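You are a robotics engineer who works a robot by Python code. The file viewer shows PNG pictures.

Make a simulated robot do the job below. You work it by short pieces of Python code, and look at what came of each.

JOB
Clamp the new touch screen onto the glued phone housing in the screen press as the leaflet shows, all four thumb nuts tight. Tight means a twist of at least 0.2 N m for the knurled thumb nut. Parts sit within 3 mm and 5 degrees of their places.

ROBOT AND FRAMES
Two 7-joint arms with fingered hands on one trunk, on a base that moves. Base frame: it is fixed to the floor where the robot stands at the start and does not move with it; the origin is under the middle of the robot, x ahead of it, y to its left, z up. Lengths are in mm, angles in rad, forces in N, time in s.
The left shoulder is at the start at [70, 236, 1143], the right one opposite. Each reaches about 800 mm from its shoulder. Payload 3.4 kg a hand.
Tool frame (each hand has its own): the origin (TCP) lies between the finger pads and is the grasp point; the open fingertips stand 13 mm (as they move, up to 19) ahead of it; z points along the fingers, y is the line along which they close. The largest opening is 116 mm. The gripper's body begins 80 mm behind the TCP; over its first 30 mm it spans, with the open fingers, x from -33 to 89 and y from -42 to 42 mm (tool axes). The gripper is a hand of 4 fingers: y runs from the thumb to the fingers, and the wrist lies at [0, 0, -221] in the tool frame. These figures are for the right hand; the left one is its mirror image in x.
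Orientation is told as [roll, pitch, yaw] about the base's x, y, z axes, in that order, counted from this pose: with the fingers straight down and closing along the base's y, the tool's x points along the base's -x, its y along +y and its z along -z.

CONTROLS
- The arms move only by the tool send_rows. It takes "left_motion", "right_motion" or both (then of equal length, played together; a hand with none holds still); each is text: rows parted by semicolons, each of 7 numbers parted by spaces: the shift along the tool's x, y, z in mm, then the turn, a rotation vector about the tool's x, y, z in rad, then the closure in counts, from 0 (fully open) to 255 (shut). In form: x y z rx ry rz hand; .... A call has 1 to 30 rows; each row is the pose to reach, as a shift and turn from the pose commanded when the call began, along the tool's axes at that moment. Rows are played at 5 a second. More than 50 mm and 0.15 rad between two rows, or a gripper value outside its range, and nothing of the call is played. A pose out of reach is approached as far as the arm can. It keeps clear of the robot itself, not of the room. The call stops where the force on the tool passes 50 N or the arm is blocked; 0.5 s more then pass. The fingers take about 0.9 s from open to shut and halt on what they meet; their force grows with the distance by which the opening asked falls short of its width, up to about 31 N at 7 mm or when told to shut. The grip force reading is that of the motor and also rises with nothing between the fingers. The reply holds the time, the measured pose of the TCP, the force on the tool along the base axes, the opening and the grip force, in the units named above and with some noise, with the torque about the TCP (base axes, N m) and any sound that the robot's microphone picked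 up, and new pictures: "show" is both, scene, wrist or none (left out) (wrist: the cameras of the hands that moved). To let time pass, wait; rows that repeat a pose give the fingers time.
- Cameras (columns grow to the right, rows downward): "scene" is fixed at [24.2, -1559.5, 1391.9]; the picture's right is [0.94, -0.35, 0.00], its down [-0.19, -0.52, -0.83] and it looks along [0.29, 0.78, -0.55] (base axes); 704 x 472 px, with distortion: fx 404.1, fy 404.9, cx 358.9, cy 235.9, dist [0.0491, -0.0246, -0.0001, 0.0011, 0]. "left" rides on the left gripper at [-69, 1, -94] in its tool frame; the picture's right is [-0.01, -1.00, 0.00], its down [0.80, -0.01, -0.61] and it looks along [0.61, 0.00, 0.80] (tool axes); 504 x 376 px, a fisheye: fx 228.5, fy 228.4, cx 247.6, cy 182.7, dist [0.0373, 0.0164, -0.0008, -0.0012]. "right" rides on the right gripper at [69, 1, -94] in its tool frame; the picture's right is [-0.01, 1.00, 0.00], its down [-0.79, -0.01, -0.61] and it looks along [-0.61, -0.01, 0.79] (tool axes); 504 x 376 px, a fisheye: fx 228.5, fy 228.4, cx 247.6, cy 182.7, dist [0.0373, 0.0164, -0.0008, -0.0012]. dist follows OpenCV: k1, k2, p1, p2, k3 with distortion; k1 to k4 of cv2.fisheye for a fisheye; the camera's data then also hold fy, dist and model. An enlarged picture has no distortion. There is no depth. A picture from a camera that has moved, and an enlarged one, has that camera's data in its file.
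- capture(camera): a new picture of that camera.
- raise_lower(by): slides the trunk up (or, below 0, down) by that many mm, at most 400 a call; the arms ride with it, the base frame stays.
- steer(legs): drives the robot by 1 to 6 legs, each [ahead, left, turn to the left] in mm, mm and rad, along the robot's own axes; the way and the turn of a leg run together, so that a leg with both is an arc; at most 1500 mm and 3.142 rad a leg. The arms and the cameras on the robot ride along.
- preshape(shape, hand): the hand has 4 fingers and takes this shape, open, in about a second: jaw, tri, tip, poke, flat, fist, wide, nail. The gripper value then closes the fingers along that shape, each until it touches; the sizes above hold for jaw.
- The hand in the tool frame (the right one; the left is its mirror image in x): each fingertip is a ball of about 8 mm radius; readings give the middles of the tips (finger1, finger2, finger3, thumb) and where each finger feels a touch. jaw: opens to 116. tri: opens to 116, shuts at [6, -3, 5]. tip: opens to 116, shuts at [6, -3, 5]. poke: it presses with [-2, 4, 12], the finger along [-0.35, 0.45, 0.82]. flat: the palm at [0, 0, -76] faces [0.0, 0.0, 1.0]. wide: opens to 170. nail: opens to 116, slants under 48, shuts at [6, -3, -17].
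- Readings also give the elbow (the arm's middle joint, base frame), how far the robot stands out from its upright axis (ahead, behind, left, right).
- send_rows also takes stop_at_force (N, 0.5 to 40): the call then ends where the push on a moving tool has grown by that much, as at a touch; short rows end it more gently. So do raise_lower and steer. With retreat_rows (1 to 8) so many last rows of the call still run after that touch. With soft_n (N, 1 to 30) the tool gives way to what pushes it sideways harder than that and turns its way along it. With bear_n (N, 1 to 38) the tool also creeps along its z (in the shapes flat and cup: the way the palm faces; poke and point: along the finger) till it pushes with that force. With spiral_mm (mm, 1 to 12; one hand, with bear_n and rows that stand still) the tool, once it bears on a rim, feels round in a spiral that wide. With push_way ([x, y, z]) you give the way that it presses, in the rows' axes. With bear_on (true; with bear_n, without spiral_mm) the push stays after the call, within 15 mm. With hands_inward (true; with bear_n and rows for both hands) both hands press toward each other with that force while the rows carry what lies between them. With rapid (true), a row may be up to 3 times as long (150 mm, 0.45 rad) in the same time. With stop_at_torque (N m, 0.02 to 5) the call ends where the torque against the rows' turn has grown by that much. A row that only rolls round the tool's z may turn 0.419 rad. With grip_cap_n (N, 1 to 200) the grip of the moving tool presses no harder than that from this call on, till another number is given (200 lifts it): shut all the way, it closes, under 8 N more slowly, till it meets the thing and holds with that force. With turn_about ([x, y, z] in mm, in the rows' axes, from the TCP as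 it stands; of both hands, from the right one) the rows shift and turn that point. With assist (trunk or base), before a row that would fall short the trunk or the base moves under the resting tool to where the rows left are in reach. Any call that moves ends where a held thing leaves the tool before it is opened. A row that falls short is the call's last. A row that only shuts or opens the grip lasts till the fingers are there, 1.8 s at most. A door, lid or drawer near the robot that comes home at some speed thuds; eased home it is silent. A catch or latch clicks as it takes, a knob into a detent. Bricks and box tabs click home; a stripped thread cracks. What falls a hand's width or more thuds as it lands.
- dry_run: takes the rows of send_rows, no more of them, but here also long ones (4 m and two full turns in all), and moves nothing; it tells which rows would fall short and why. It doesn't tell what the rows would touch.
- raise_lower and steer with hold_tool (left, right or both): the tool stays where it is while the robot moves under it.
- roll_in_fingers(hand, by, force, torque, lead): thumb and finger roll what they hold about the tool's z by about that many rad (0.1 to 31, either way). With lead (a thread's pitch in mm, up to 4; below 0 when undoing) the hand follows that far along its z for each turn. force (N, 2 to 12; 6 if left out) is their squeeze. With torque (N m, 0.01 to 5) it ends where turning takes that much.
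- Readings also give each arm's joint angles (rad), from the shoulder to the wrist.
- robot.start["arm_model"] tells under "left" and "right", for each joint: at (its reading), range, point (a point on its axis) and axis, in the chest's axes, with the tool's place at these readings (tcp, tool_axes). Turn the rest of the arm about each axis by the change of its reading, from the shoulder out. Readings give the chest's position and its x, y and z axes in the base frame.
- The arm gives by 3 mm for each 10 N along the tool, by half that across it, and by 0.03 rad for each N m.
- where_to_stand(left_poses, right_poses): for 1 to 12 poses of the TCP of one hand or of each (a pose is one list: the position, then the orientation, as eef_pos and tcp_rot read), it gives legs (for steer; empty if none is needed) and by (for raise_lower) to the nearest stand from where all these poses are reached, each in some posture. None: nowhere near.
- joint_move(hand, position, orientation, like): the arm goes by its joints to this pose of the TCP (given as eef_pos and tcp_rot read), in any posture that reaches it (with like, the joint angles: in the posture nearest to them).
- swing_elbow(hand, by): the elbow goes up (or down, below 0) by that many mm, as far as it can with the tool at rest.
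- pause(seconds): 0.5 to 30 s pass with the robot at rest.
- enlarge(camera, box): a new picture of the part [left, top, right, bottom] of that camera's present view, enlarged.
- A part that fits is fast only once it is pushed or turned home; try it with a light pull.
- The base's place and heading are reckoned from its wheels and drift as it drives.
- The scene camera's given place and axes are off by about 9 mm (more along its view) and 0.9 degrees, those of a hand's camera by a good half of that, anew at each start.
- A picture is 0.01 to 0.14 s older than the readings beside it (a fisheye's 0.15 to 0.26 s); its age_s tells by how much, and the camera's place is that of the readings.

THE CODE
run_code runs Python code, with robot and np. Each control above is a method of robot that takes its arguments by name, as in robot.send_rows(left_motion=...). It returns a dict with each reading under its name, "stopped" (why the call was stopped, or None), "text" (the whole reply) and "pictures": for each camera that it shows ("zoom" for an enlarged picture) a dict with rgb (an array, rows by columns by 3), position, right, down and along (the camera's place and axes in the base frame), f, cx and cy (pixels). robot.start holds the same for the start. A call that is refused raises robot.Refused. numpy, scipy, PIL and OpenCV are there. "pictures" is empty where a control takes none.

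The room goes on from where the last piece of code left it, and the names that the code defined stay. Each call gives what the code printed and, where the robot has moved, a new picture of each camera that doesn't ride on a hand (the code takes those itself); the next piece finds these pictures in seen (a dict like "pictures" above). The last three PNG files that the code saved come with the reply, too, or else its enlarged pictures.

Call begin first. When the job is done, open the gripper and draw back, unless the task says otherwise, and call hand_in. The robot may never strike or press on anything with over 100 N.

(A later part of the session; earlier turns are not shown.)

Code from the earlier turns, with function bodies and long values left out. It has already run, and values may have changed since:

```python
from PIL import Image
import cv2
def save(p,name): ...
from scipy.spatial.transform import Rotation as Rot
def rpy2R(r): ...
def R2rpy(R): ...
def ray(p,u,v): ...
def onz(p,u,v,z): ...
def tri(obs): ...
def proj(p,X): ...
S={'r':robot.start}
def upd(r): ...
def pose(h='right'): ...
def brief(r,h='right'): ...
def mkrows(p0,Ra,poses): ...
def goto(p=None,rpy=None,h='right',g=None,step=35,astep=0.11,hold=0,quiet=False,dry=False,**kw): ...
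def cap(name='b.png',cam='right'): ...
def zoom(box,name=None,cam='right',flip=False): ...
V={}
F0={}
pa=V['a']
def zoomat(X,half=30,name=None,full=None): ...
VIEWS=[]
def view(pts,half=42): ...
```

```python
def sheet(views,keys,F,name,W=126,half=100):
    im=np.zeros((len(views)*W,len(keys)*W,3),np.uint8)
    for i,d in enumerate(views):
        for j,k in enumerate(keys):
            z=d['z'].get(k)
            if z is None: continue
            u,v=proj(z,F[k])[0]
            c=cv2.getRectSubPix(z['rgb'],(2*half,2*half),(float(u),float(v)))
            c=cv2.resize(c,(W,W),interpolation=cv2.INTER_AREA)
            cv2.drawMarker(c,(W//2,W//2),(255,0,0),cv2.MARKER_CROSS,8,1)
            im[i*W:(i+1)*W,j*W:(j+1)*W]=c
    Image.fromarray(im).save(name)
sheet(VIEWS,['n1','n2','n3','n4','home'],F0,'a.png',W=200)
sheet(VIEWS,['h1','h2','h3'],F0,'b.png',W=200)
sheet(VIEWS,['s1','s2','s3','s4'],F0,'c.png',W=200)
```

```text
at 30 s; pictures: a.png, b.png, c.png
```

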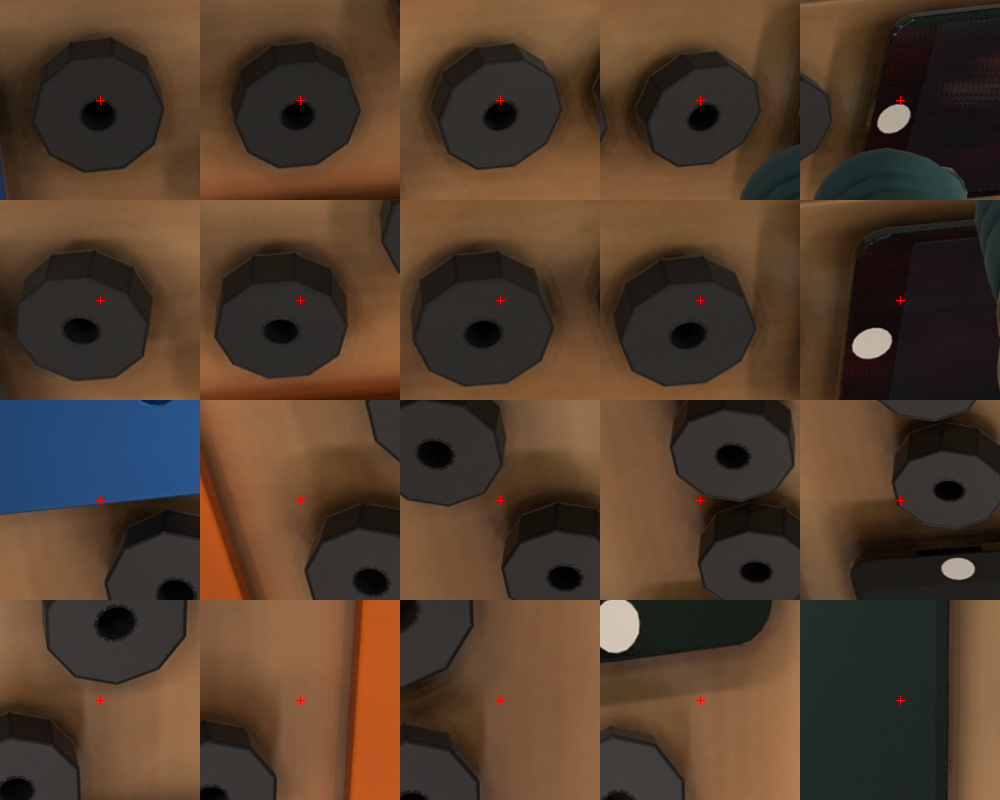

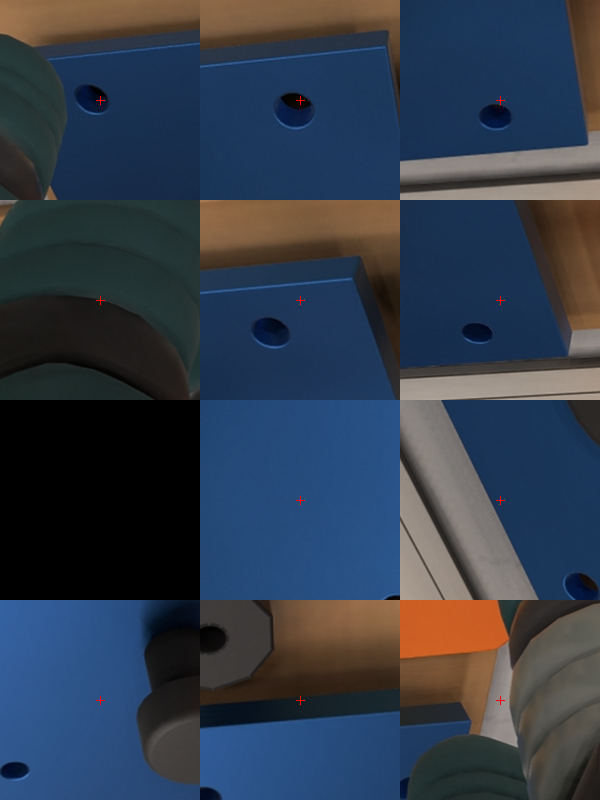

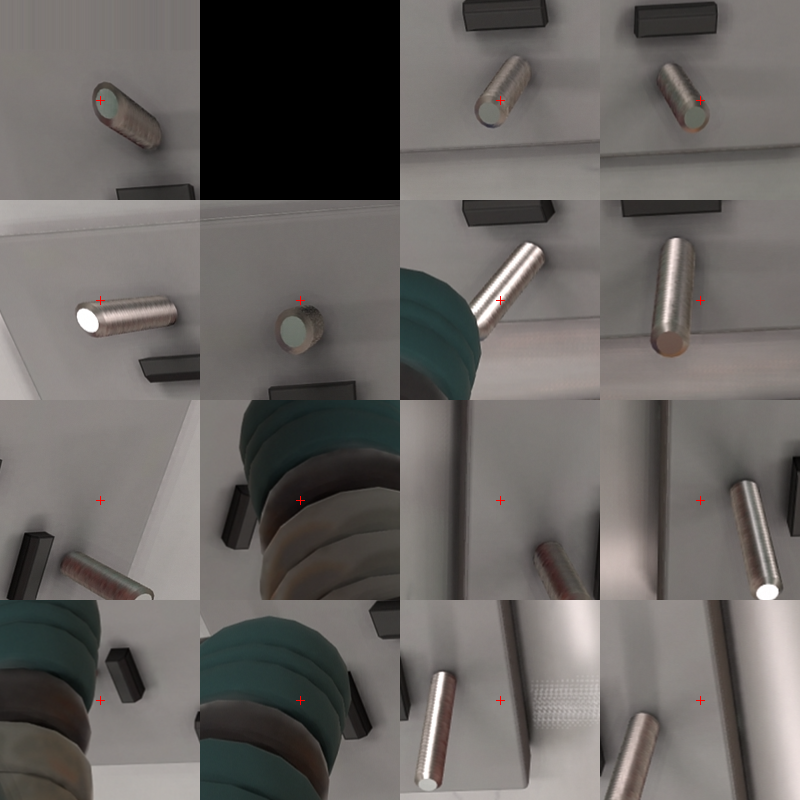

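```python
obs=dict(n1=[(251.5,142),(210.5,192),(224.5,151),(268.5,182.5)],n2=[(283.5,154),(244.5,202),(212.5,180),(286,153.5)],n3=[(312,136.5),(273.5,186),(234,201.5),(263.5,124.5)],n4=[(340,134),(305.5,182.5),(238.5,221),(261,89)],
 home=[(363.5,133),(331.5,183),(240,236),(260,56)],s3=[(195,94),None,(297,107.5),(215,230)],s4=[(289,88),(237.5,147),(291,192),(201.5,170)],s1=[None,(113.5,61),(389,110),None],h2=[(216,145),(174,194),(222,114),(267,211)],h3=[(228,200),(192,238),(138,129),None],h1=[(147,156),None,(205,16),(269,245)])
for k,o in obs.items():
    X,e=tri([(VIEWS[i]['full'],*uv) for i,uv in enumerate(o) if uv]); print(k,X,e); F0[k]=X
F0['s2']=F0['s4']+F0['s1']-F0['s3']
sheet(VIEWS,['n1','n2','n3','n4','home'],F0,'a.png',W=200)
sheet(VIEWS,['h1','h2','h3'],F0,'b.png',W=200)
sheet(VIEWS,['s1','s2','s3','s4'],F0,'c.png',W=200)
```

```text
n1 [ 643.41 -193.52  831.22] [4.38 2.03 1.89 2.39]
n2 [ 658.96 -157.82  830.39] [3.81 1.98 1.7  1.87]
n3 [ 636.59 -127.3   830.59] [3.8  1.46 2.17 2.82]
n4 [633.08 -94.04 829.77] [3.75 1.45 2.   2.15]
home [631.67 -65.52 830.91] [2.72 0.68 1.97 1.98]
s3 [ 582.62 -245.27  854.12] [3.21 1.46 2.59]
s4 [ 578.6  -161.06  854.11] [4.06 1.51 2.37 1.95]
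s1 [ 501.49 -247.59  854.5 ] [0.25 0.25]
h2 [ 643.38 -232.48  835.  ] [4.38 1.99 1.35 2.48]
h3 [ 723.35 -224.88  834.53] [3.36 5.64 4.53]
h1 [ 653.96 -315.5   828.06] [8.78 1.42 8.21]
at 30 s; pictures: a.png, b.png, c.png
```

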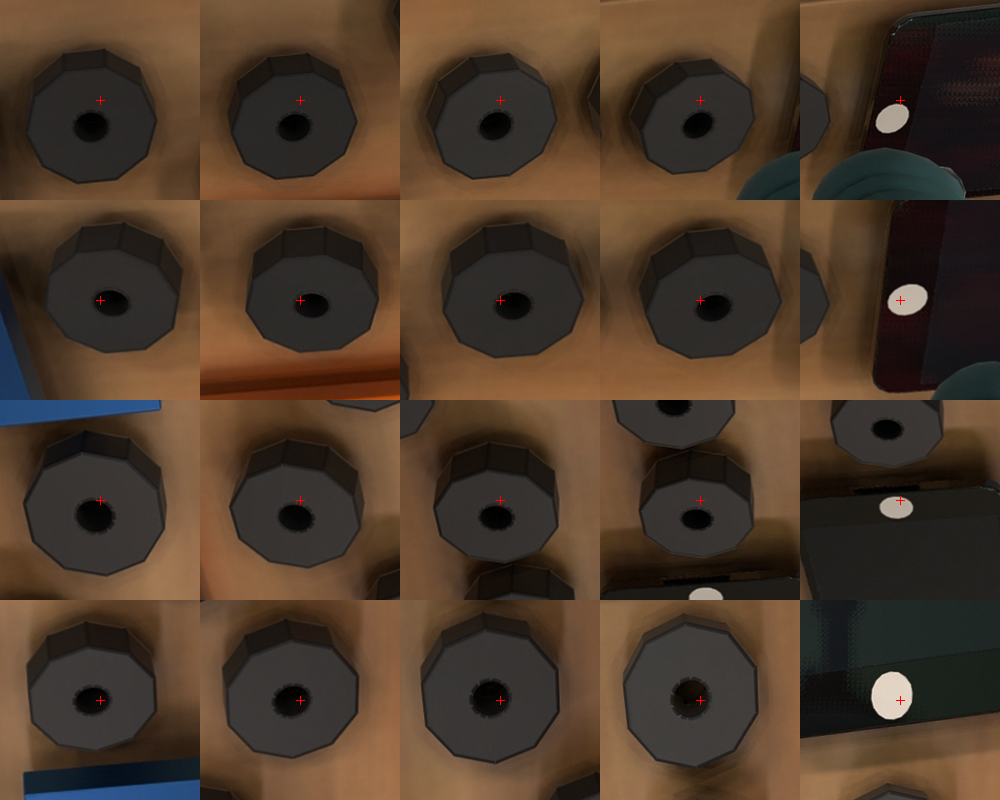

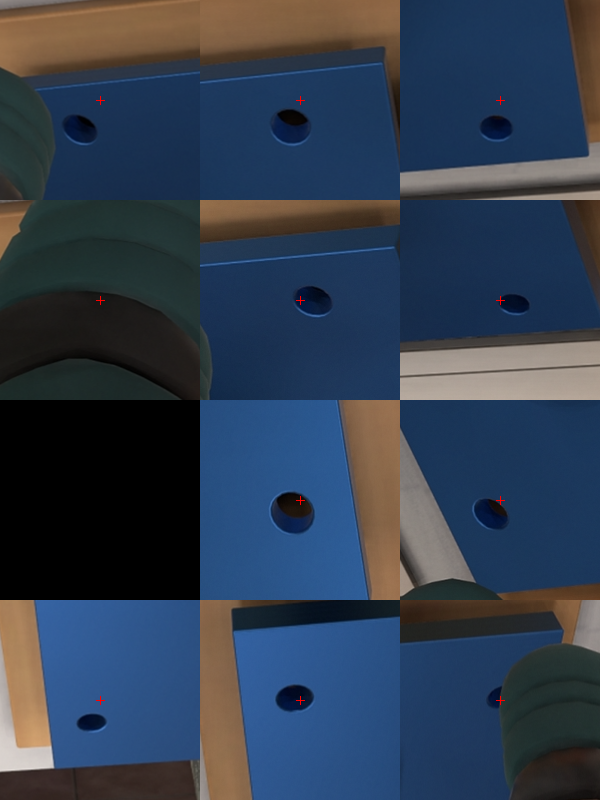

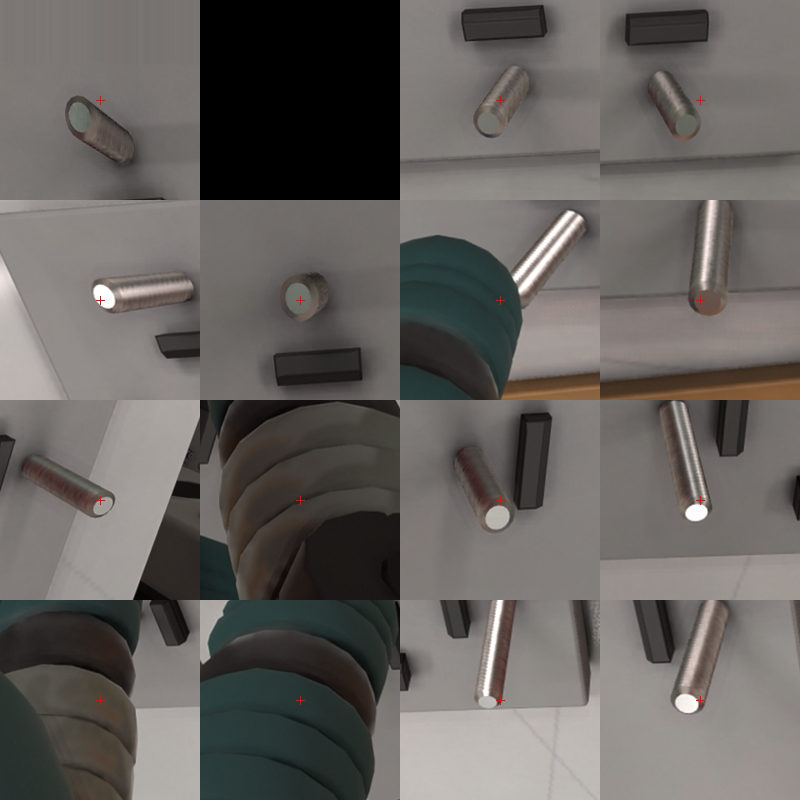

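```python
from scipy.optimize import least_squares
def blob(z,uv,dark=True,rad=45):
    g=cv2.GaussianBlur(z['rgb'].astype(np.float32).mean(2),(0,0),1.2)
    yy,xx=np.mgrid[:g.shape[0],:g.shape[1]]
    m=(xx-uv[0])**2+(yy-uv[1])**2<rad**2
    gg=np.where(m,g,np.nan)
    med=np.nanmedian(gg)
    if dark:
        lo=np.nanpercentile(gg,2); b=m&(g<lo+(med-lo)*0.6)
    else:
        hi=np.nanpercentile(gg,98); b=m&(g>(hi+med)/2)
    n,lab,st,cen=cv2.connectedComponentsWithStats(b.astype(np.uint8))
    i=1+np.argmax(st[1:,4]); 
    cs,_=cv2.findContours((lab==i).astype(np.uint8),cv2.RETR_EXTERNAL,cv2.CHAIN_APPROX_NONE)
    M=cv2.moments(cv2.convexHull(cs[0])); return np.array([M['m10']/M['m00'],M['m01']/M['m00']])
man={'n1':[(91,127),(112,102),(95,116),(92,100)],'n2':[(94,127),(112,105),(96,117),(92,100)],'n3':[(95,126),(114,105),(97,117),(90,97)],'n4':[(98,125),(114,107),(97,119),(90,97)],'home':[(92,118),(107,99),(96,107),(91,95)],
'h1':[(79.5,129),None,None,(91.5,122)],'h2':[(91,126.5),(113,101),(92.5,112.5),(95,98)],'h3':[(96.5,127.5),(114.5,103.5),(90.5,114),None],
's1':[(80,117),(104,96),(103,104),None],'s2':[None,(98,98),None,None],'s3':[(89,121),None,(97.5,117),(87.5,101.5)],'s4':[(86,125),(108,100),(96.5,112),(86.5,103)]}
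OBS=[]
for k,o in man.items():
    for i,uv in enumerate(o):
        if uv is None: continue
        z=VIEWS[i]['z'][k]; c=proj(z,F0[k])[0]+np.array(uv)-100
        if k[0]=='n' or k=='home':
            c2=blob(z,c,k!='home',rad=32)
            if np.linalg.norm(c2-c)>3: print('diff',k,i,c2-c)
            else: c=c2
        OBS.append((k,i,z,c))
def camR(p): 
    M=np.stack([p['right'],p['down'],p['along']],1); u,s,vt=np.linalg.svd(M); return u@vt
def fit(OBS,VIEWS,mode='cam',sp=0.7,sr=0.002,verbose=True):
    keys=sorted({o[0] for o in OBS if sum(q[0]==o[0] for q in OBS)>1}); ob=[o for o in OBS if o[0] in keys]
    nv=len(VIEWS)
    Rn=np.mean([d['pose'][1].T@camR(d['full']) for d in VIEWS],0); u,s,vt=np.linalg.svd(Rn); Rn=u@vt
    tn=np.mean([d['pose'][1].T@(d['full']['position']-d['pose'][0]) for d in VIEWS],0)
    base=[]
    for d in VIEWS:
        if mode=='cam': base.append((np.array(d['full']['position']),camR(d['full'])))
        else: p,R=d['pose']; base.append((p+R@tn,R@Rn))
    def f(x):
        dt,dr=x[:3],x[3:6]; Xs=x[6:6+3*len(keys)].reshape(-1,3); e=x[6+3*len(keys):].reshape(-1,6)
        res=[]
        cams=[(t+R@dt+e[i,:3],Rot.from_rotvec(e[i,3:]).as_matrix()@R@Rot.from_rotvec(dr).as_matrix()) for i,(t,R) in enumerate(base)]
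        for k,i,z,c in ob:
            t,R=cams[i]; q=R.T@(Xs[keys.index(k)]-t)
            res+=list((q[:2]/q[2]*z['f']+[z['cx'],z['cy']]-c)/1.5)
        return np.r_[res,dt/4,dr/0.007,(e[:,:3]/sp).ravel(),(e[:,3:]/sr).ravel()]
    x0=np.r_[np.zeros(6),np.ravel([F0[k] for k in keys]),np.zeros(6*nv)]
    s=least_squares(f,x0,x_scale='jac'); x=s.x
    cov=np.linalg.inv(s.jac.T@s.jac)
    Xs=dict(zip(keys,x[6:6+3*len(keys)].reshape(-1,3)))
    if verbose:
        print(mode,'cost',2*s.cost,'rms px',1.5*np.sqrt(np.mean(s.fun[:2*len(ob)]**2)),'dt',x[:3],'dr',x[3:6]*1000,'sd',np.sqrt(np.diag(cov))[:9]*[1,1,1,1000,1000,1000,1,1,1])
        print(x[6+3*len(keys):].reshape(-1,6)*[1,1,1,1000,1000,1000])
        for k in keys: print(k,Xs[k],end='; ')
        print()
    return x[:3],x[3:6],Xs,tn,Rn,x[6+3*len(keys):].reshape(-1,6)
a=fit(OBS,VIEWS,'cam'); b=fit(OBS,VIEWS,'tcp')
```

```text
cam cost 9.532119960742143 rms px 0.24857173156285706 dt [ 1.64 -7.11 -5.31] dr [ 2.3  -1.56 -1.8 ] sd [1.01 2.78 3.38 2.64 4.23 5.3  1.24 2.17 4.99]
[[-0.25  0.2  -0.39  0.2   0.98  0.48]
 [-0.03 -0.24  0.49 -0.68 -0.23  0.06]
 [ 0.09  0.02 -0.28  0.21 -0.32 -0.46]
 [ 0.19  0.02  0.18 -0.35 -0.6  -0.03]]
h1 [ 654.94 -323.78  821.95]; h2 [ 645.46 -234.89  822.22]; h3 [ 732.37 -225.74  821.68]; home [632.32 -56.82 817.6 ]; n1 [ 644.82 -193.2   819.47]; n2 [ 661.17 -154.89  819.44]; n3 [ 637.32 -122.3   819.54]; n4 [633.5  -86.96 819.59]; s1 [ 492.3  -252.69  843.47]; s3 [ 579.26 -248.5   843.51]; s4 [ 575.33 -159.55  843.5 ]; 
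tcp cost 13.81469860179157 rms px 0.2626731591105941 dt [ 1.19 -5.44 -4.39] dr [ 2.6   2.99 -6.42] sd [1.   2.78 3.38 2.64 4.24 5.31 1.24 2.15 4.97]
[[-0.91 -0.59 -0.35 -1.31  2.04  1.  ]
 [ 0.81  0.16  0.24  0.19 -1.2   0.04]
 [-0.18  0.16  0.15  0.85  0.22 -0.18]
 [ 0.28  0.27 -0.04  0.21 -0.77 -0.28]]
h1 [ 655.67 -320.57  824.65]; h2 [ 645.64 -232.81  825.27]; h3 [ 731.17 -223.25  824.87]; home [631.52 -57.3  820.91]; n1 [ 644.74 -191.71  822.62]; n2 [ 660.61 -153.84  822.65]; n3 [ 636.87 -121.86  822.78]; n4 [632.87 -87.04 822.86]; s1 [ 494.68 -251.35  846.13]; s3 [ 580.46 -246.65  846.17]; s4 [ 575.99 -159.    846.35];
at 30 s; pictures: none, as the robot has not moved
```

```python
CAL=dict(dt=a[0],dr=a[1]); F0.update(a[2]); F0['s2']=F0['s4']+F0['s1']-F0['s3']
def corr(p):
    q=dict(p); R=camR(p); q['position']=np.array(p['position'])+R@CAL['dt']; R=R@Rot.from_rotvec(CAL['dr']).as_matrix()
    q['right'],q['down'],q['along']=R.T; return q
def zoomat(X,half=30,name=None,full=None):
    full=full or cap(None)
    u,v=proj(corr(full),X)[0]
    if not(0<=u<504 and 0<=v<376): return None
    l=np.clip(u-half,0,504-2*half); t=np.clip(v-half,0,376-2*half)
    return zoom([l,t,l+2*half,t+2*half],name)
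KK=['n1','n2','n3','n4','home']
FF={k:F0[k] for k in KK+['s1','s2','s3','s4']}
for p,o in [([600,-150,1060],[0,0,-1.57]),([640,-130,890],[0,0,-1.2]),([630,-140,890],[0,0.4,0]),([540,-140,900],[0,-0.3,0]),([600,-170,1060],[0,0.3,0]),([590,-180,1000],[0,0,1.57]),([620,-140,890],[0,0,1.57])]:
    goto(p,o); view(FF)
def sheet(views,keys,F,name,W=126,half=100):
    im=np.zeros((len(views)*W,len(keys)*W,3),np.uint8)
    for i,d in enumerate(views):
        for j,k in enumerate(keys):
            z=d['z'].get(k)
            if z is None: continue
            u,v=proj(corr(z),F[k])[0]
            c=cv2.getRectSubPix(z['rgb'],(2*half,2*half),(float(u),float(v)))
            c=cv2.resize(c,(W,W),interpolation=cv2.INTER_AREA)
            cv2.drawMarker(c,(W//2,W//2),(255,0,0),cv2.MARKER_CROSS,8,1)
            im[i*W:(i+1)*W,j*W:(j+1)*W]=c
    Image.fromarray(im).save(name)
sheet(VIEWS[4:],list(FF),F0,'a.png',W=120,half=60)
```

```text
t 31.0 stop None pos [600.5, -149.5, 1060.2] rot [-0.002, 0.0, -1.57] F [-0.4, -0.4, 0.7] T [0.01, 0.01, -0.01] gap 116.0 gf 0.1
    right joints allow a turn about the tool's z of: [2.094, -4.014]
t 33.3 stop None pos [639.5, -129.5, 886.5] rot [0.003, 0.001, -1.203] F [0.2, -0.4, -0.4] T [-0.01, 0.0, -0.02] gap 116.0 gf 0.1
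    right joints allow a turn about the tool's z of: [2.269, -3.665]
t 35.5 stop None pos [634.7, -134.6, 890.1] rot [-0.053, 0.127, -0.806] F [-0.8, -0.3, -0.2] T [0.01, -0.01, -0.02] gap 116.0 gf 0.1
    right hand out of reach, approached as far as the arm can: row 5 (row 5: joint 1, 2 at its end (1 is at the shoulder); short by 1.0 mm and 0.105 rad) | right joints allow a turn about the tool's z of: [2.793, -3.142]
t 38.3 stop None pos [542.2, -138.5, 901.2] rot [-0.001, -0.298, -0.004] F [0.1, 0.0, 0.1] T [0.01, -0.04, 0.01] gap 116.0 gf 0.2
    right joints allow a turn about the tool's z of: [2.793, -3.142]
t 40.7 stop None pos [599.2, -169.6, 1058.7] rot [0.004, 0.299, 0.003] F [-1.0, 0.1, -0.1] T [-0.02, 0.01, 0.06] gap 116.0 gf 0.0
    right joints allow a turn about the tool's z of: [3.665, -2.269]
t 44.7 stop None pos [590.5, -180.9, 999.7] rot [0.001, 0.0, 1.572] F [-0.3, -0.2, 0.2] T [0.01, 0.0, -0.01] gap 116.0 gf 0.1
    right joints allow a turn about the tool's z of: [5.236, -0.873]
t 46.6 stop None pos [620.4, -140.8, 891.5] rot [0.001, 0.002, 1.572] F [0.6, -0.3, -0.6] T [-0.01, 0.04, -0.01] gap 116.0 gf 0.1
    right joints allow a turn about the tool's z of: [5.061, -0.873]
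at 47 s; pictures: scene, a.png
```

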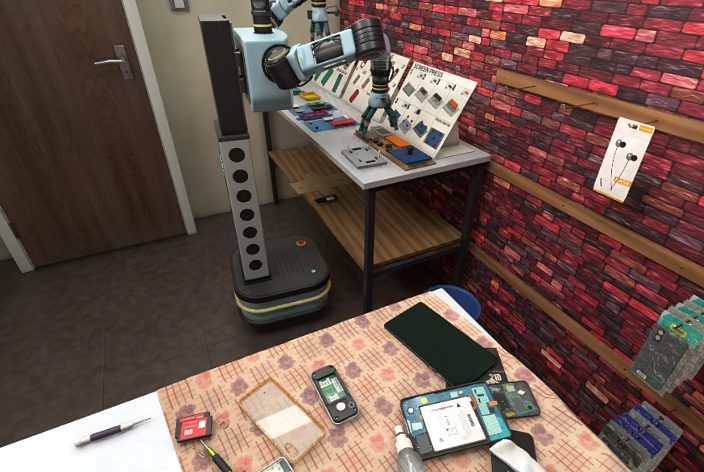

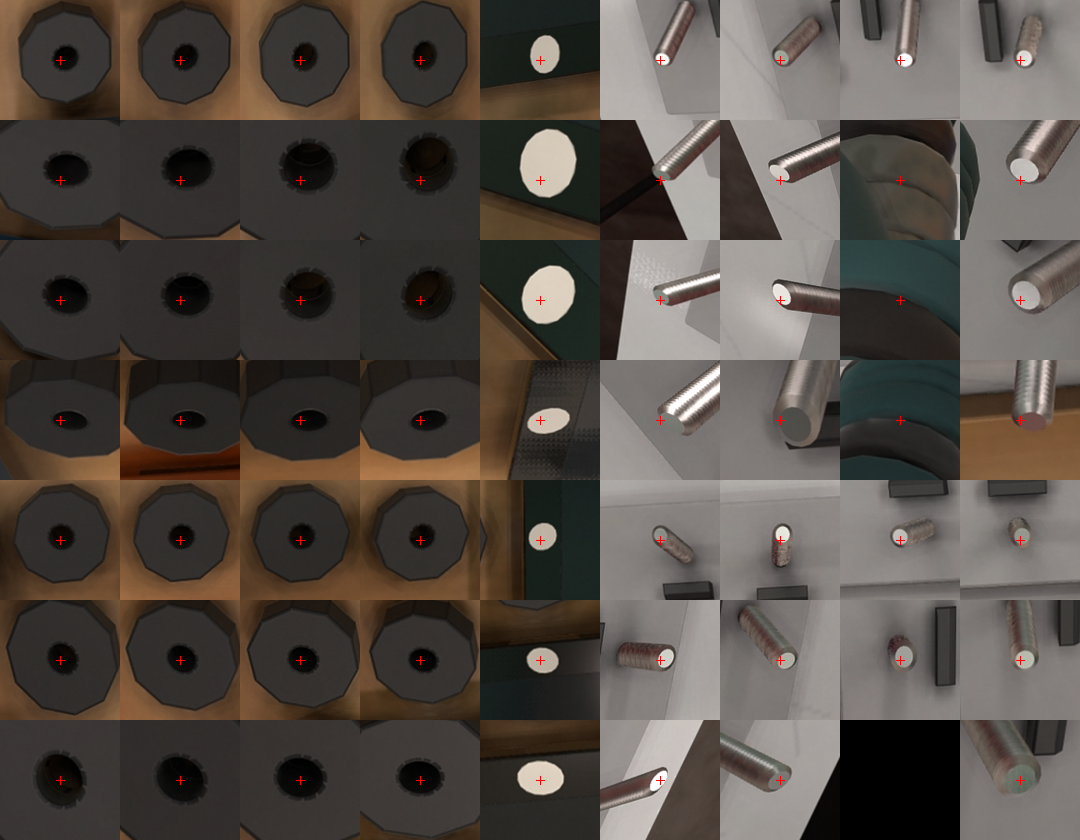

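```python
M=[[(65,57),(185,56),(305,56),(425,54),(545,54),(662,59.5),(781.5,58.5),(905,60),(1024,58.5)],
[(67,169.5),(188,167),(308,166),(428,163),(548,163),(661,172),(779.5,173.5),None,(1024,170)],
[(66,295),(187.5,295),(307,294),(428.5,294),(548.5,294),None,(781.5,294),None,(1026,295)],
[(69,420),(188,420),(308,420),(429,420),(548.5,420),(674,423),(794,424),None,(1033,421)],
[(61.5,537),(181.5,537),(301.5,537),(421.5,537),(542.5,536.5),(660,535),(783,534),(899,537.5),(1021,538.5)],
[(63,659),(182,659),(303,660),(423,660),(542.5,660),(666.5,657.5),(787.5,659.5),(903,656),(1026,658.5)],
[(59,779),(182,779),(301,778),(421,777),(540.5,777.5),(659,779.5),(779,778),None,(1020,779)]]
OBS=[o for o in OBS if o[1]<4]
for i,row in enumerate(M):
    for j,(k,uv) in enumerate(zip(FF,row)):
        if uv is None: continue
        z=VIEWS[4+i]['z'][k]; c=proj(corr(z),F0[k])[0]+np.array(uv)-[120*j+60,120*i+60]
        if k=='home':
            c2=blob(z,c,False,rad=55); print(c2-c); c=c2
        OBS.append((k,4+i,z,c))
a=fit(OBS,VIEWS,'cam'); b=fit(OBS,VIEWS,'tcp')
```

```text
[0.03 0.27]
[0.12 0.29]
[-0.13  0.71]
[-0.03  0.86]
[0.15 0.18]
[0.27 0.53]
[0.27 0.42]
cam cost 43.04104215475776 rms px 0.5064516252468643 dt [ 0.87 -5.91 -8.06] dr [ 0.42  0.55 -4.19] sd [0.62 1.15 1.56 1.7  2.91 3.56 0.92 0.96 1.93]
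[[-0.22  0.53 -0.1   0.67  1.12  0.86]
 [-0.39  0.23  0.51  0.19  0.27  0.64]
 [ 0.19 -0.27 -0.24 -0.42 -0.5  -0.25]
 [ 0.69  0.76  0.31  0.88 -1.11  0.58]
 [-0.36 -0.19 -0.42 -0.16  0.38 -1.06]
 [ 0.43 -0.88 -0.13 -1.5  -0.56 -0.47]
 [ 0.02 -0.1  -0.12 -0.14 -0.19  0.92]
 [-0.49 -0.64  0.43 -0.75  0.7  -0.49]
 [-0.11 -0.01  0.13  0.34 -0.4   0.44]
 [ 0.41  0.33 -0.56  0.08 -0.8  -0.29]
 [-0.17  0.24  0.2   0.83  0.31 -0.89]]
h1 [ 656.13 -324.55  823.59]; h2 [ 646.27 -235.03  823.79]; h3 [ 733.79 -225.5   823.36]; home [632.41 -55.52 819.25]; n1 [ 645.51 -193.    821.02]; n2 [ 661.8  -154.3   820.99]; n3 [ 637.65 -121.58  821.12]; n4 [633.71 -85.87 821.05]; s1 [ 491.9  -253.41  845.06]; s2 [ 487.56 -163.8   845.22]; s3 [ 579.67 -249.07  845.26]; s4 [ 575.31 -159.37  845.32]; 
tcp cost 51.04478294393974 rms px 0.5283854394383426 dt [ 1.18 -5.24 -8.97] dr [ 1.91  1.73 -6.23] sd [0.62 1.15 1.56 1.71 2.91 3.56 0.92 0.97 1.94]
[[-0.73 -0.79 -0.16 -1.66  1.93  0.51]
 [ 0.32  0.73 -0.31  0.91 -0.3  -0.19]
 [-0.27  0.38 -0.17  0.02  0.89 -0.83]
 [ 0.    0.88 -0.1   1.13 -0.18 -0.61]
 [-0.22  0.15 -0.61  0.79 -0.06 -0.98]
 [-0.18 -0.43 -0.02 -1.38  0.9   1.53]
 [ 1.12 -0.08  0.33 -0.25 -1.37  0.65]
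 [ 0.02 -0.48  0.23  0.08 -0.39 -0.75]
 [-0.06  0.08 -0.17  0.67 -0.48  0.73]
 [ 0.16 -0.7   0.62 -0.46 -0.56 -0.1 ]
 [-0.18  0.26  0.37  0.85  0.3   0.34]]
h1 [ 656.15 -323.58  824.  ]; h2 [ 645.88 -233.8   824.67]; h3 [ 733.37 -224.06  824.18]; home [631.58 -54.32 820.01]; n1 [ 644.96 -191.8   821.97]; n2 [ 661.17 -153.09  821.92]; n3 [ 636.93 -120.42  822.03]; n4 [632.93 -84.71 821.89]; s1 [ 491.5  -252.54  846.08]; s2 [ 486.98 -162.96  846.16]; s3 [ 579.31 -247.96  846.22]; s4 [ 574.69 -158.33  846.35];
at 47 s; pictures: none, as the robot has not moved
```

```python
CAL=dict(dt=a[0],dr=a[1]); F0.update(a[2])
EXT_t=a[3]+a[4]@a[0]; EXT_R=a[4]@Rot.from_rotvec(a[1]).as_matrix()
print(EXT_t,EXT_R*1000)
def best(p,ps=None):
    q=corr(p); P,R=ps or pose()
    t2=P+R@EXT_t; R2=R@EXT_R; R1=camR(q)
    Rm=R1@Rot.from_rotvec(0.45*Rot.from_matrix(R1.T@R2).as_rotvec()).as_matrix()
    q['position']=0.55*q['position']+0.45*t2; q['right'],q['down'],q['along']=Rm.T
    q['tcp']=(q['position']-Rm@EXT_R.T@EXT_t,Rm@EXT_R.T)
    return q
def look(X,half,name=None):
    upd(robot.pause(seconds=0.5))
    return best(zoomat(X,half,name))
def ortho(p,z,x0,x1,y0,y1,res=0.25):
    # picture: up = +x, left = +y
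    xs=np.arange(x1,x0,-res); ys=np.arange(y1,y0,-res)
    Y,X=np.meshgrid(ys,xs); uv=proj(p,np.stack([X.ravel(),Y.ravel(),np.full(X.size,z)],1)).reshape(*X.shape,2).astype(np.float32)
    return cv2.remap(p['rgb'],uv[...,0],uv[...,1],cv2.INTER_CUBIC)
def gridim(im,x0,x1,y0,y1,res=0.25,st=20,gam=0.7):
    im=(255*(im/255.)**gam).astype(np.uint8).copy()
    for x in range(int(np.ceil(x0/st))*st,int(x1),st):
        v=int(round((x1-x)/res)); cv2.line(im,(0,v),(12,v),(255,255,0),1); cv2.putText(im,str(x),(14,v+4),0,0.4,(255,255,0),1)
    for y in range(int(np.ceil(y0/st))*st,int(y1),st):
        u=int(round((y1-y)/res)); cv2.line(im,(u,0),(u,12),(255,255,0),1); cv2.putText(im,str(y),(u-12,24),0,0.4,(255,255,0),1)
    return im
goto([650,-60,930],[0,0,1.57])
H1=look([670,0,818],90,'a.png')
goto([650,-60,930],[0,0,0]); goto([640,0,920],[0,0,0])
H2=look([670,0,818],110,'b.png')
cap('c.png');print(S['r']['right_joint angles'])
```

```text
[ 78.51   0.99 -97.23] [[  -5.61 -795.46 -605.98]
 [ 999.98   -2.93   -5.41]
 [   2.53 -606.    795.46]]
t 48.0 stop None pos [630.8, -113.4, 906.2] rot [0.001, -0.008, 1.57] F [-0.4, -0.6, 0.0] T [0.02, 0.02, 0.0] gap 116.0 gf 0.0
    right hand out of reach, approached as far as the arm can: row 2 (row 2: joint 1, 2 at its end (1 is at the shoulder); short by 32.0 mm and 0.0 rad) | right joints allow a turn about the tool's z of: [4.887, -0.873]
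t 49.2 stop None pos [630.9, -111.6, 907.6] rot [0.001, -0.007, 1.464] F [-1.5, 1.2, 0.1] T [0.0, 0.03, -0.01] gap 116.0 gf 0.0
    right hand out of reach, approached as far as the arm can: row 2 (row 2: joint 1, 2 at its end (1 is at the shoulder); short by 5.0 mm and 0.105 rad) | right joints allow a turn about the tool's z of: [4.887, -1.047]
t 49.8 stop None pos [629.5, -110.1, 908.4] rot [-0.009, -0.014, 1.412] F [0.1, -0.4, 0.6] T [0.02, -0.01, 0.02] gap 116.0 gf 0.1
    right hand out of reach, approached as far as the arm can: row 1 (row 1: joint 1, 2 at its end (1 is at the shoulder); short by 6.0 mm and 0.052 rad) | right joints allow a turn about the tool's z of: [4.712, -1.047]
[-1.157, 2.557, 1.063, 1.88, 1.824, -1.206, -1.817]
at 50 s; pictures: scene, a.png, b.png, c.png
```

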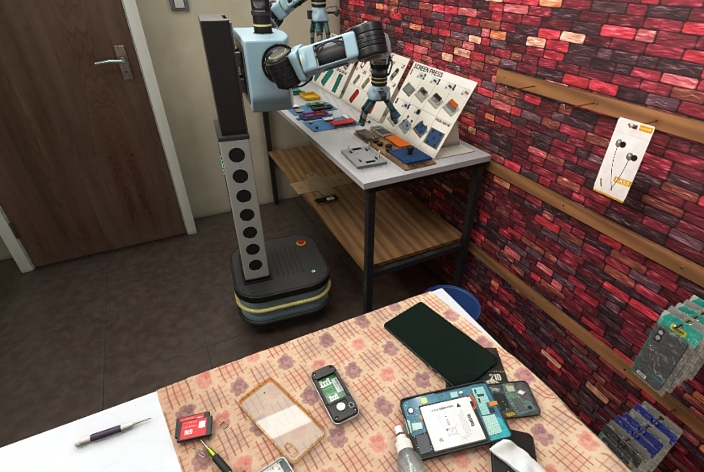

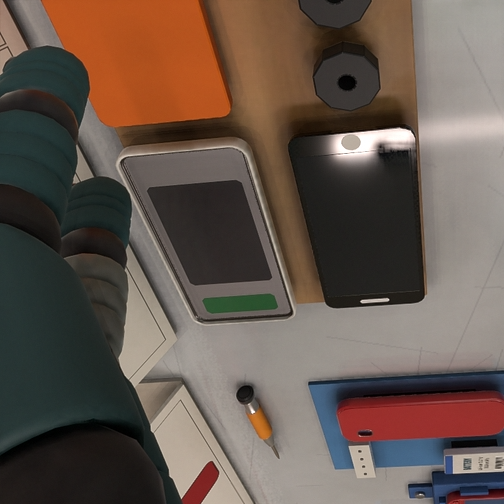

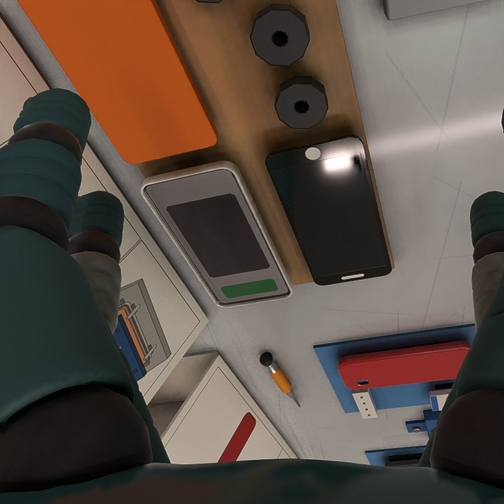

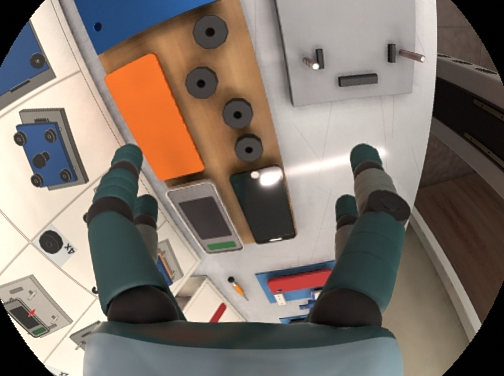

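```python
_goto=goto
def goto(*a,**k):
    r=_goto(*a,**k)
    if not k.get('dry') and 'out of reach' in r['text']: raise RuntimeError('short')
    return r
goto([600,-220,1000],[0,0,1.2]); goto([520,-380,1100],[0,0,0])
q=np.array(S['r']['right_joint angles']); print(q,S['r']['right_elbow'])
```

```text
t 52.0 stop None pos [602.0, -219.0, 1000.7] rot [0.002, -0.003, 1.2] F [-0.7, -0.2, -0.4] T [0.04, 0.02, 0.01] gap 116.0 gf 0.0
    right joints allow a turn about the tool's z of: [5.061, -1.222]
t 55.0 stop None pos [517.0, -381.6, 1098.1] rot [-0.002, -0.003, 0.003] F [0.0, 0.3, -0.1] T [0.02, 0.03, 0.0] gap 116.0 gf 0.0
    right joints allow a turn about the tool's z of: [4.363, -1.92]
[ 0.21  1.65  0.36  2.07  1.94 -2.02 -0.98] [280.9, -509.8, 1180.4]
at 55 s; pictures: scene
```

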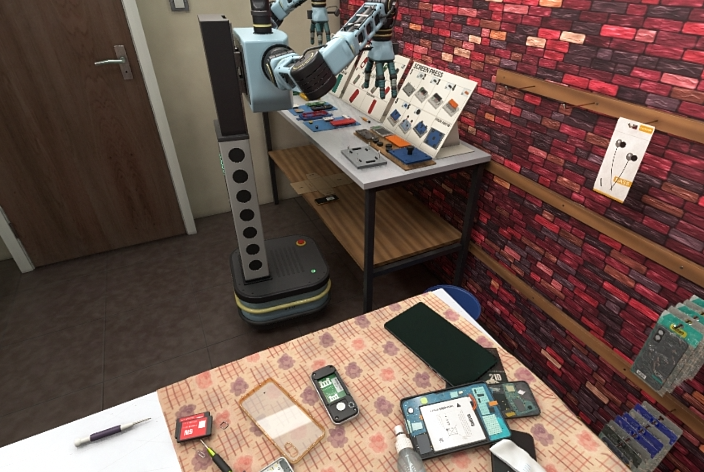

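```python
AM=robot.start['arm_model']
def fk(q,h='right'):
    m=AM[h]; R=np.eye(3); t=np.zeros(3); pts=[]
    for i in range(7):
        ax=np.array(m['axis'][i]);ax/=np.linalg.norm(ax); pt=np.array(m['point'][i])
        pts.append(R@pt+t)
        Ri=Rot.from_rotvec(ax*(q[i]-m['at'][i])).as_matrix()
        t=R@(pt-Ri@pt)+t; R=R@Ri
    C=np.array(S['r']['chest axes']).T; c=np.array(S['r']['chest position'])
    return C@(R@np.array(m['tcp'])+t)+c, C@R@np.array(m['tool_axes']).T, [C@p+c for p in pts]
print(fk(q)[:2])
def ik(p,rpy,q0,h='right'):
    Rt=rpy2R(rpy); rg=np.array(AM[h]['range']); q0=np.clip(q0,rg[:,0]+.06,rg[:,1]-.06)
    def f(q):
        P,R,_=fk(q,h); return np.r_[(P-p)/10,Rot.from_matrix(R.T@Rt).as_rotvec()*30,(q-q0)*0.2]
    s=least_squares(f,q0,bounds=(rg[:,0]+.05,rg[:,1]-.05)); return s.x,np.linalg.norm(s.fun[:6]),fk(s.x,h)[2][3]
for p,o in [([600,-200,1000],[0,0,0]),([720,0,820],[0,0,1.67]),([720,0,820],[0,0,-1.47]),([533,-206,820],[0,0,1.6]),([533,-206,820],[0,0,-1.5]),([700,-280,850],[0,0,0])]:
    print(p,o,ik(np.array(p),o,np.array([1.9,0.6,-2.0,1.8,1.8,-1.2,-.5-o[2]])))
print(S['r']['chest position'])
```

```text
(array([ 513.4 , -381.04, 1100.94]), array([[-1.  , -0.  ,  0.01],
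       [-0.  ,  1.  , -0.  ],
       [-0.01, -0.  , -1.  ]]))
[600, -200, 1000] [0, 0, 0] (array([ 2.14,  0.94, -1.96,  2.02,  1.9 , -1.5 , -0.56]), np.float64(0.0011256632651276924), array([ 415.17, -442.17, 1232.49]))
[720, 0, 820] [0, 0, 1.67] (array([ 1.59,  0.03, -2.  ,  1.02,  1.82, -1.22, -2.29]), np.float64(0.005105754931645305), array([ 529.51, -217.79, 1137.96]))
[720, 0, 820] [0, 0, -1.47] (array([ 1.59,  0.03, -2.  ,  1.02,  1.82, -1.22,  0.85]), np.float64(0.005121072819761924), array([ 529.5 , -217.59, 1137.89]))
[533, -206, 820] [0, 0, 1.6] (array([ 1.86,  1.01, -2.26,  2.27,  1.4 , -1.14, -1.93]), np.float64(0.002593474402852438), array([ 418.82, -455.95, 1173.63]))
[533, -206, 820] [0, 0, -1.5] (array([ 1.86,  1.01, -2.26,  2.27,  1.4 , -1.14,  1.17]), np.float64(0.002591125135519452), array([ 418.99, -455.82, 1173.67]))
[700, -280, 850] [0, 0, 0] (array([ 1.81,  0.85, -2.12,  1.55,  1.75, -1.2 , -0.94]), np.float64(0.001427277495595769), array([ 453.03, -425.28, 1175.7 ]))
[187.6, -2.0, 1143.1]
at 55 s; pictures: none, as the robot has not moved
```

```python
qq=ik(np.array([560,-260,1060]),[0,0,0],np.array([2.0,1.0,-1.8,2.0,1.9,-1.6,-.6]))[0]; print(qq)
for s in np.linspace(0,1,6): P,R,pts=fk(q+(qq-q)*s); print(P,R[:,2],pts[3])
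r=upd(robot.joint_move(hand='right',position=[560,-260,1060],orientation=[0,0,0],like=[float(x) for x in qq])); brief(r); print(r['right_joint angles'])
```

```text
[ 2.14  1.2  -1.73  2.11  1.94 -1.78 -0.63]
[ 513.4  -381.04 1100.94] [ 0.01 -0.   -1.  ] [ 275.39 -508.85 1179.67]
[ 522.35 -363.22 1080.41] [ 0.01  0.11 -0.99] [ 282.29 -510.4  1155.5 ]
[ 535.97 -330.59 1067.02] [ 0.    0.18 -0.98] [ 303.98 -507.64 1142.11]
[ 547.91 -293.93 1061.25] [-0.01  0.18 -0.98] [ 331.91 -501.08 1146.29]
[ 555.37 -266.47 1059.58] [-0.01  0.12 -0.99] [ 355.25 -491.83 1169.4 ]
[ 560. -260. 1060.] [-0.  0. -1.] [ 364.02 -481.37 1207.19]
t 57.8 stop None pos [561.5, -260.7, 1060.0] rot [0.005, 0.002, 0.002] F [-0.2, 0.0, 0.1] T [0.0, -0.02, 0.0] gap 116.0 gf 0.0
[2.026, 1.22, -1.604, 2.126, 1.923, -1.815, -0.621]
at 58 s; pictures: scene
```

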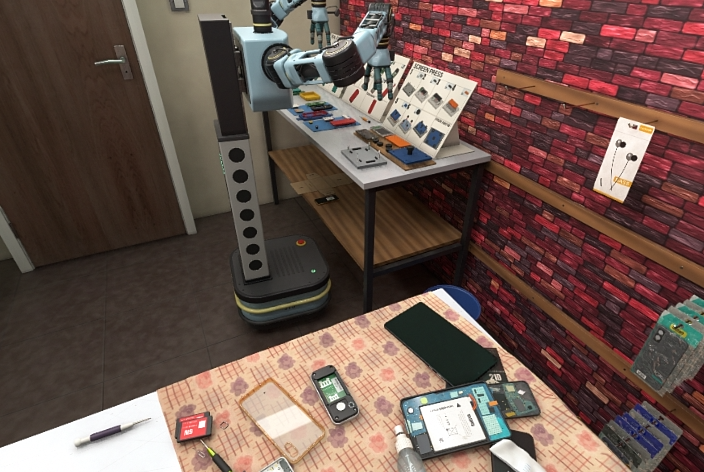

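```python
goto([640,-100,980],[0,0,0.1]); goto([660,-10,920],[0,0,0.1]); print(S['r']['right_joint angles'])
H2=look([670,0,818],110,'a.png')
H2s=look([625,0,818],100);H2h=look([700,0,818],75)
goto([670,-20,920],[0,0,-1.45])
H3=look([670,0,818],150,'b.png')
goto([670,-10,920],[0,0,1.67])
H1=look([670,0,818],120,'c.png')
```

```text
t 59.7 stop None pos [638.7, -100.6, 980.6] rot [-0.01, -0.002, 0.093] F [0.9, -0.2, 0.7] T [0.02, 0.0, 0.03] gap 116.0 gf 0.1
    right joints allow a turn about the tool's z of: [3.84, -2.443]
t 61.1 stop None pos [660.5, -9.9, 921.2] rot [-0.001, 0.002, 0.103] F [0.5, -1.1, -0.7] T [0.04, 0.0, 0.0] gap 116.0 gf 0.0
    right joints allow a turn about the tool's z of: [3.491, -2.443]
[1.73, 0.274, -1.759, 1.51, 1.737, -1.435, -0.461]
t 66.1 stop None pos [670.3, -17.7, 918.8] rot [-0.008, 0.003, -1.449] F [0.3, -0.5, -0.9] T [0.0, -0.02, -0.02] gap 116.0 gf 0.3
    right joints allow a turn about the tool's z of: [2.269, -4.014]
t 72.9 stop None pos [670.1, -10.8, 921.5] rot [-0.005, 0.0, 1.671] F [0.1, -0.3, -0.2] T [-0.01, 0.01, 0.02] gap 116.0 gf 0.0
    right joints allow a turn about the tool's z of: [5.061, -0.873]
at 73 s; pictures: scene, a.png, b.png, c.png
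```

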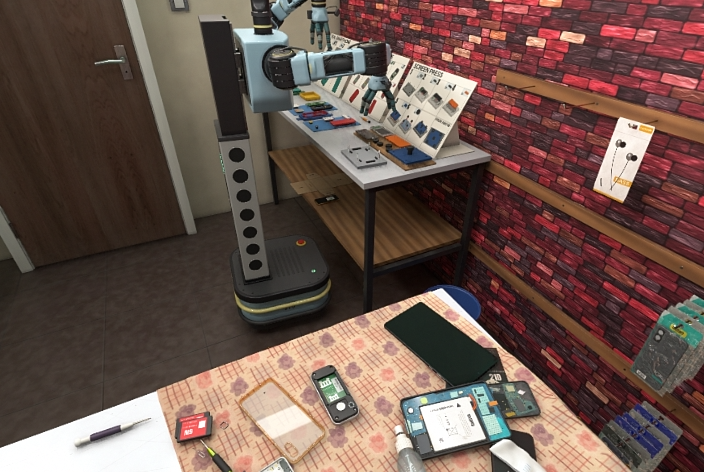

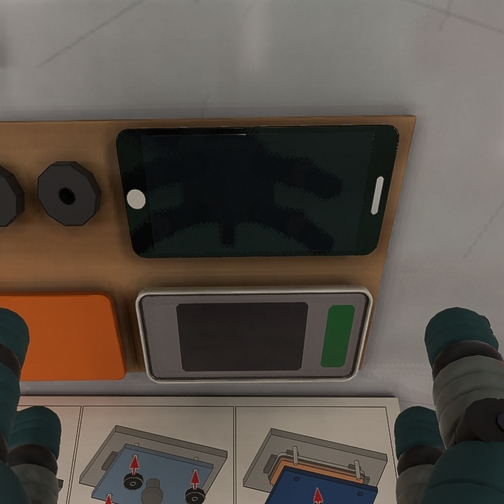

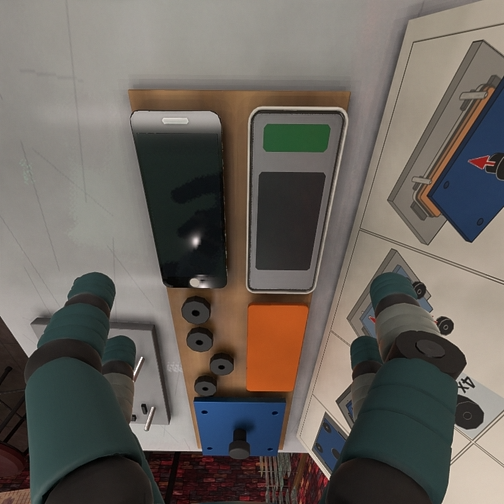

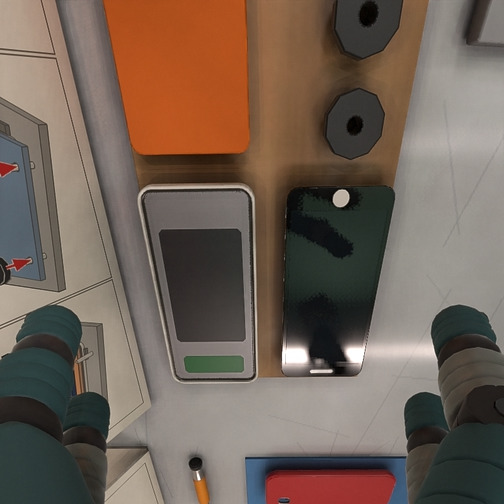

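```python
box=(570,770,-90,90)
for n,p in zip('abc',(H1,H2,H3)):
    Image.fromarray(gridim(ortho(p,819.3,*box),*box)).save(n+'.png')
```

```text
at 73 s; pictures: a.png, b.png, c.png
```

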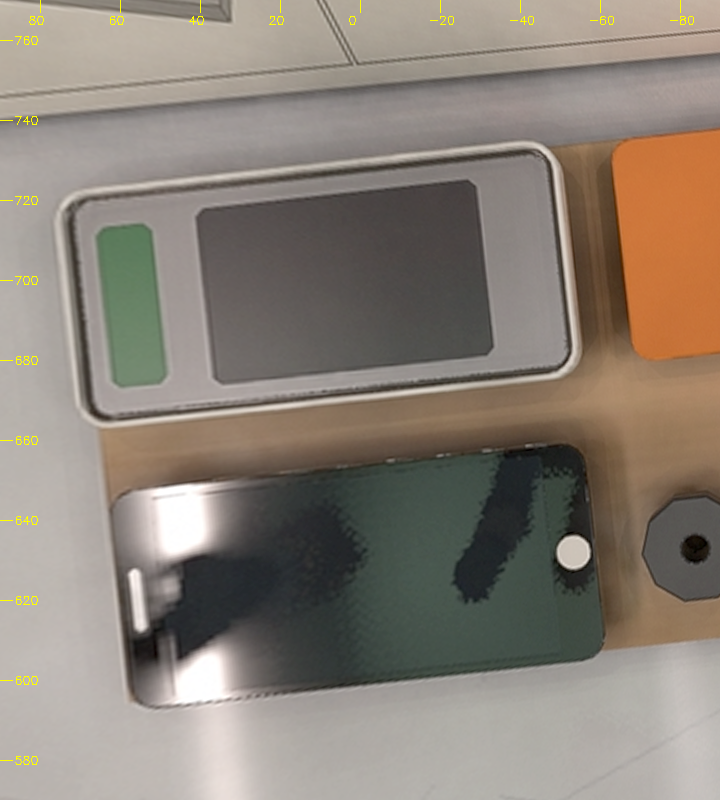

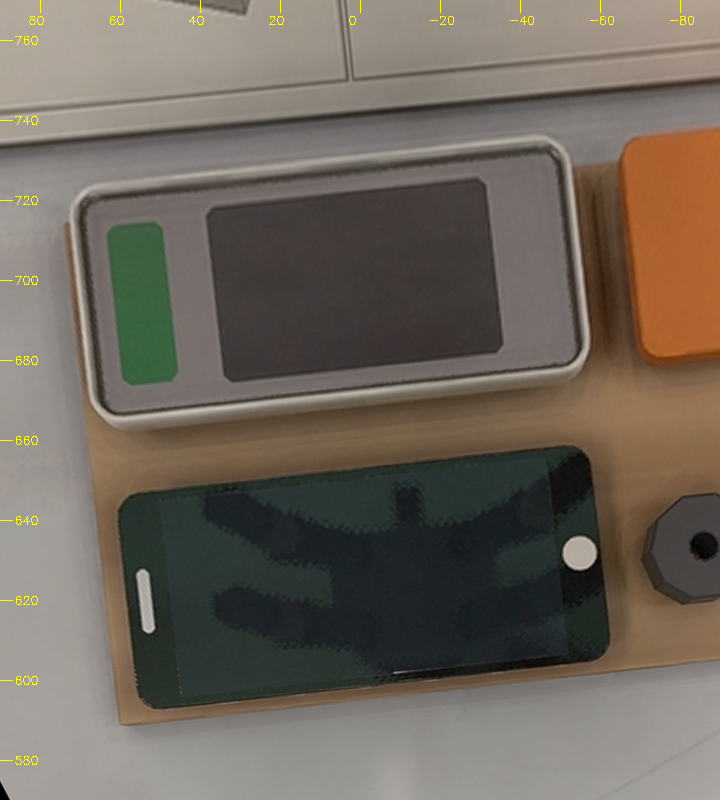

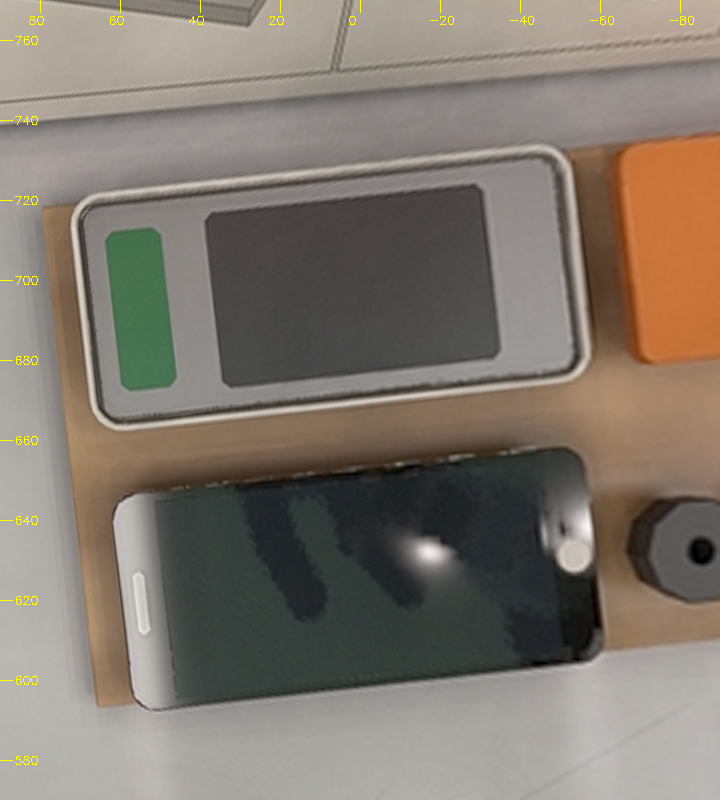

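```python
def o2w(u,v,z,box,res=0.25): return np.array([box[1]-v*res,box[3]-u*res,z])
def trio(items,z,box,res=0.25):
    return tri([(p,*proj(p,o2w(u,v,z,box,res))[0]) for p,u,v in items])
print('tray corner',trio([(H1,128,703),(H2,120,724),(H3,96,707)],819.3,box))
print('green c',trio([(H1,132,305),(H2,142,303.5),(H3,141,308.5)],819.3,box))
print('home',trio([(H1,573.5,552),(H2,579.5,553),(H3,574.5,555)],819.3,box))
print('n4',trio([(H1,695,548),(H2,704,546),(H3,701.5,551)],819.3,box))
print('speaker',trio([(H1,137.5,600),(H2,146,601),(H3,141.5,604)],819.3,box))
print('rimc',trio([(H1,62,203),(H2,76,194),(H3,77,205)],819.3,box))
print('leaf',trio([(H1,356,64),(H2,350,80),(H3,338,71)],819.3,box))
goto([560,-150,930],[0,0,1.62]); goto([545,-175,915],[0,0,1.62])
B1=look([533.6,-206.4,815],135,'a.png')
goto([580,-206,915],[0,0,0.05])
B2=look([533.6,-206.4,815],135,'b.png')
goto([533,-235,915],[0,0,-1.52])
B3=look([533.6,-206.4,815],135,'c.png')
```

```text
tray corner (array([589.4 ,  65.83, 807.62]), array([0.71, 1.22, 0.6 ]))
green c (array([692.98,  54.5 , 821.7 ]), array([0.78, 0.81, 0.57]))
home (array([631.66, -53.92, 819.61]), array([0.64, 0.88, 0.56]))
n4 (array([632.95, -84.32, 821.4 ]), array([0.7 , 0.9 , 0.57]))
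speaker (array([619.72,  54.26, 820.15]), array([0.84, 1.01, 0.65]))
rimc (array([717.9 ,  69.86, 824.21]), array([0.51, 1.01, 0.82]))
leaf (array([755.87,   3.55, 812.64]), array([0.77, 0.43, 0.52]))
t 75.2 stop None pos [557.8, -149.3, 926.4] rot [-0.002, -0.003, 1.619] F [-0.4, -0.4, 0.6] T [-0.04, -0.01, 0.0] gap 116.0 gf 0.1
    right joints allow a turn about the tool's z of: [4.887, -1.047]
t 76.0 stop None pos [545.0, -175.3, 916.2] rot [0.0, -0.003, 1.619] F [0.1, 0.9, -0.2] T [0.04, -0.01, 0.0] gap 116.0 gf 0.2
    right joints allow a turn about the tool's z of: [4.887, -1.047]
t 80.0 stop None pos [579.5, -206.8, 914.3] rot [-0.004, 0.003, 0.052] F [-0.3, 0.0, -0.4] T [-0.04, 0.03, 0.02] gap 116.0 gf 0.1
    right joints allow a turn about the tool's z of: [3.491, -2.443]
t 84.0 stop None pos [534.1, -234.4, 916.5] rot [0.001, -0.001, -1.524] F [-0.9, 0.0, -0.3] T [0.01, 0.02, 0.0] gap 116.0 gf 0.0
    right joints allow a turn about the tool's z of: [1.92, -4.014]
at 84 s; pictures: scene, a.png, b.png, c.png
```

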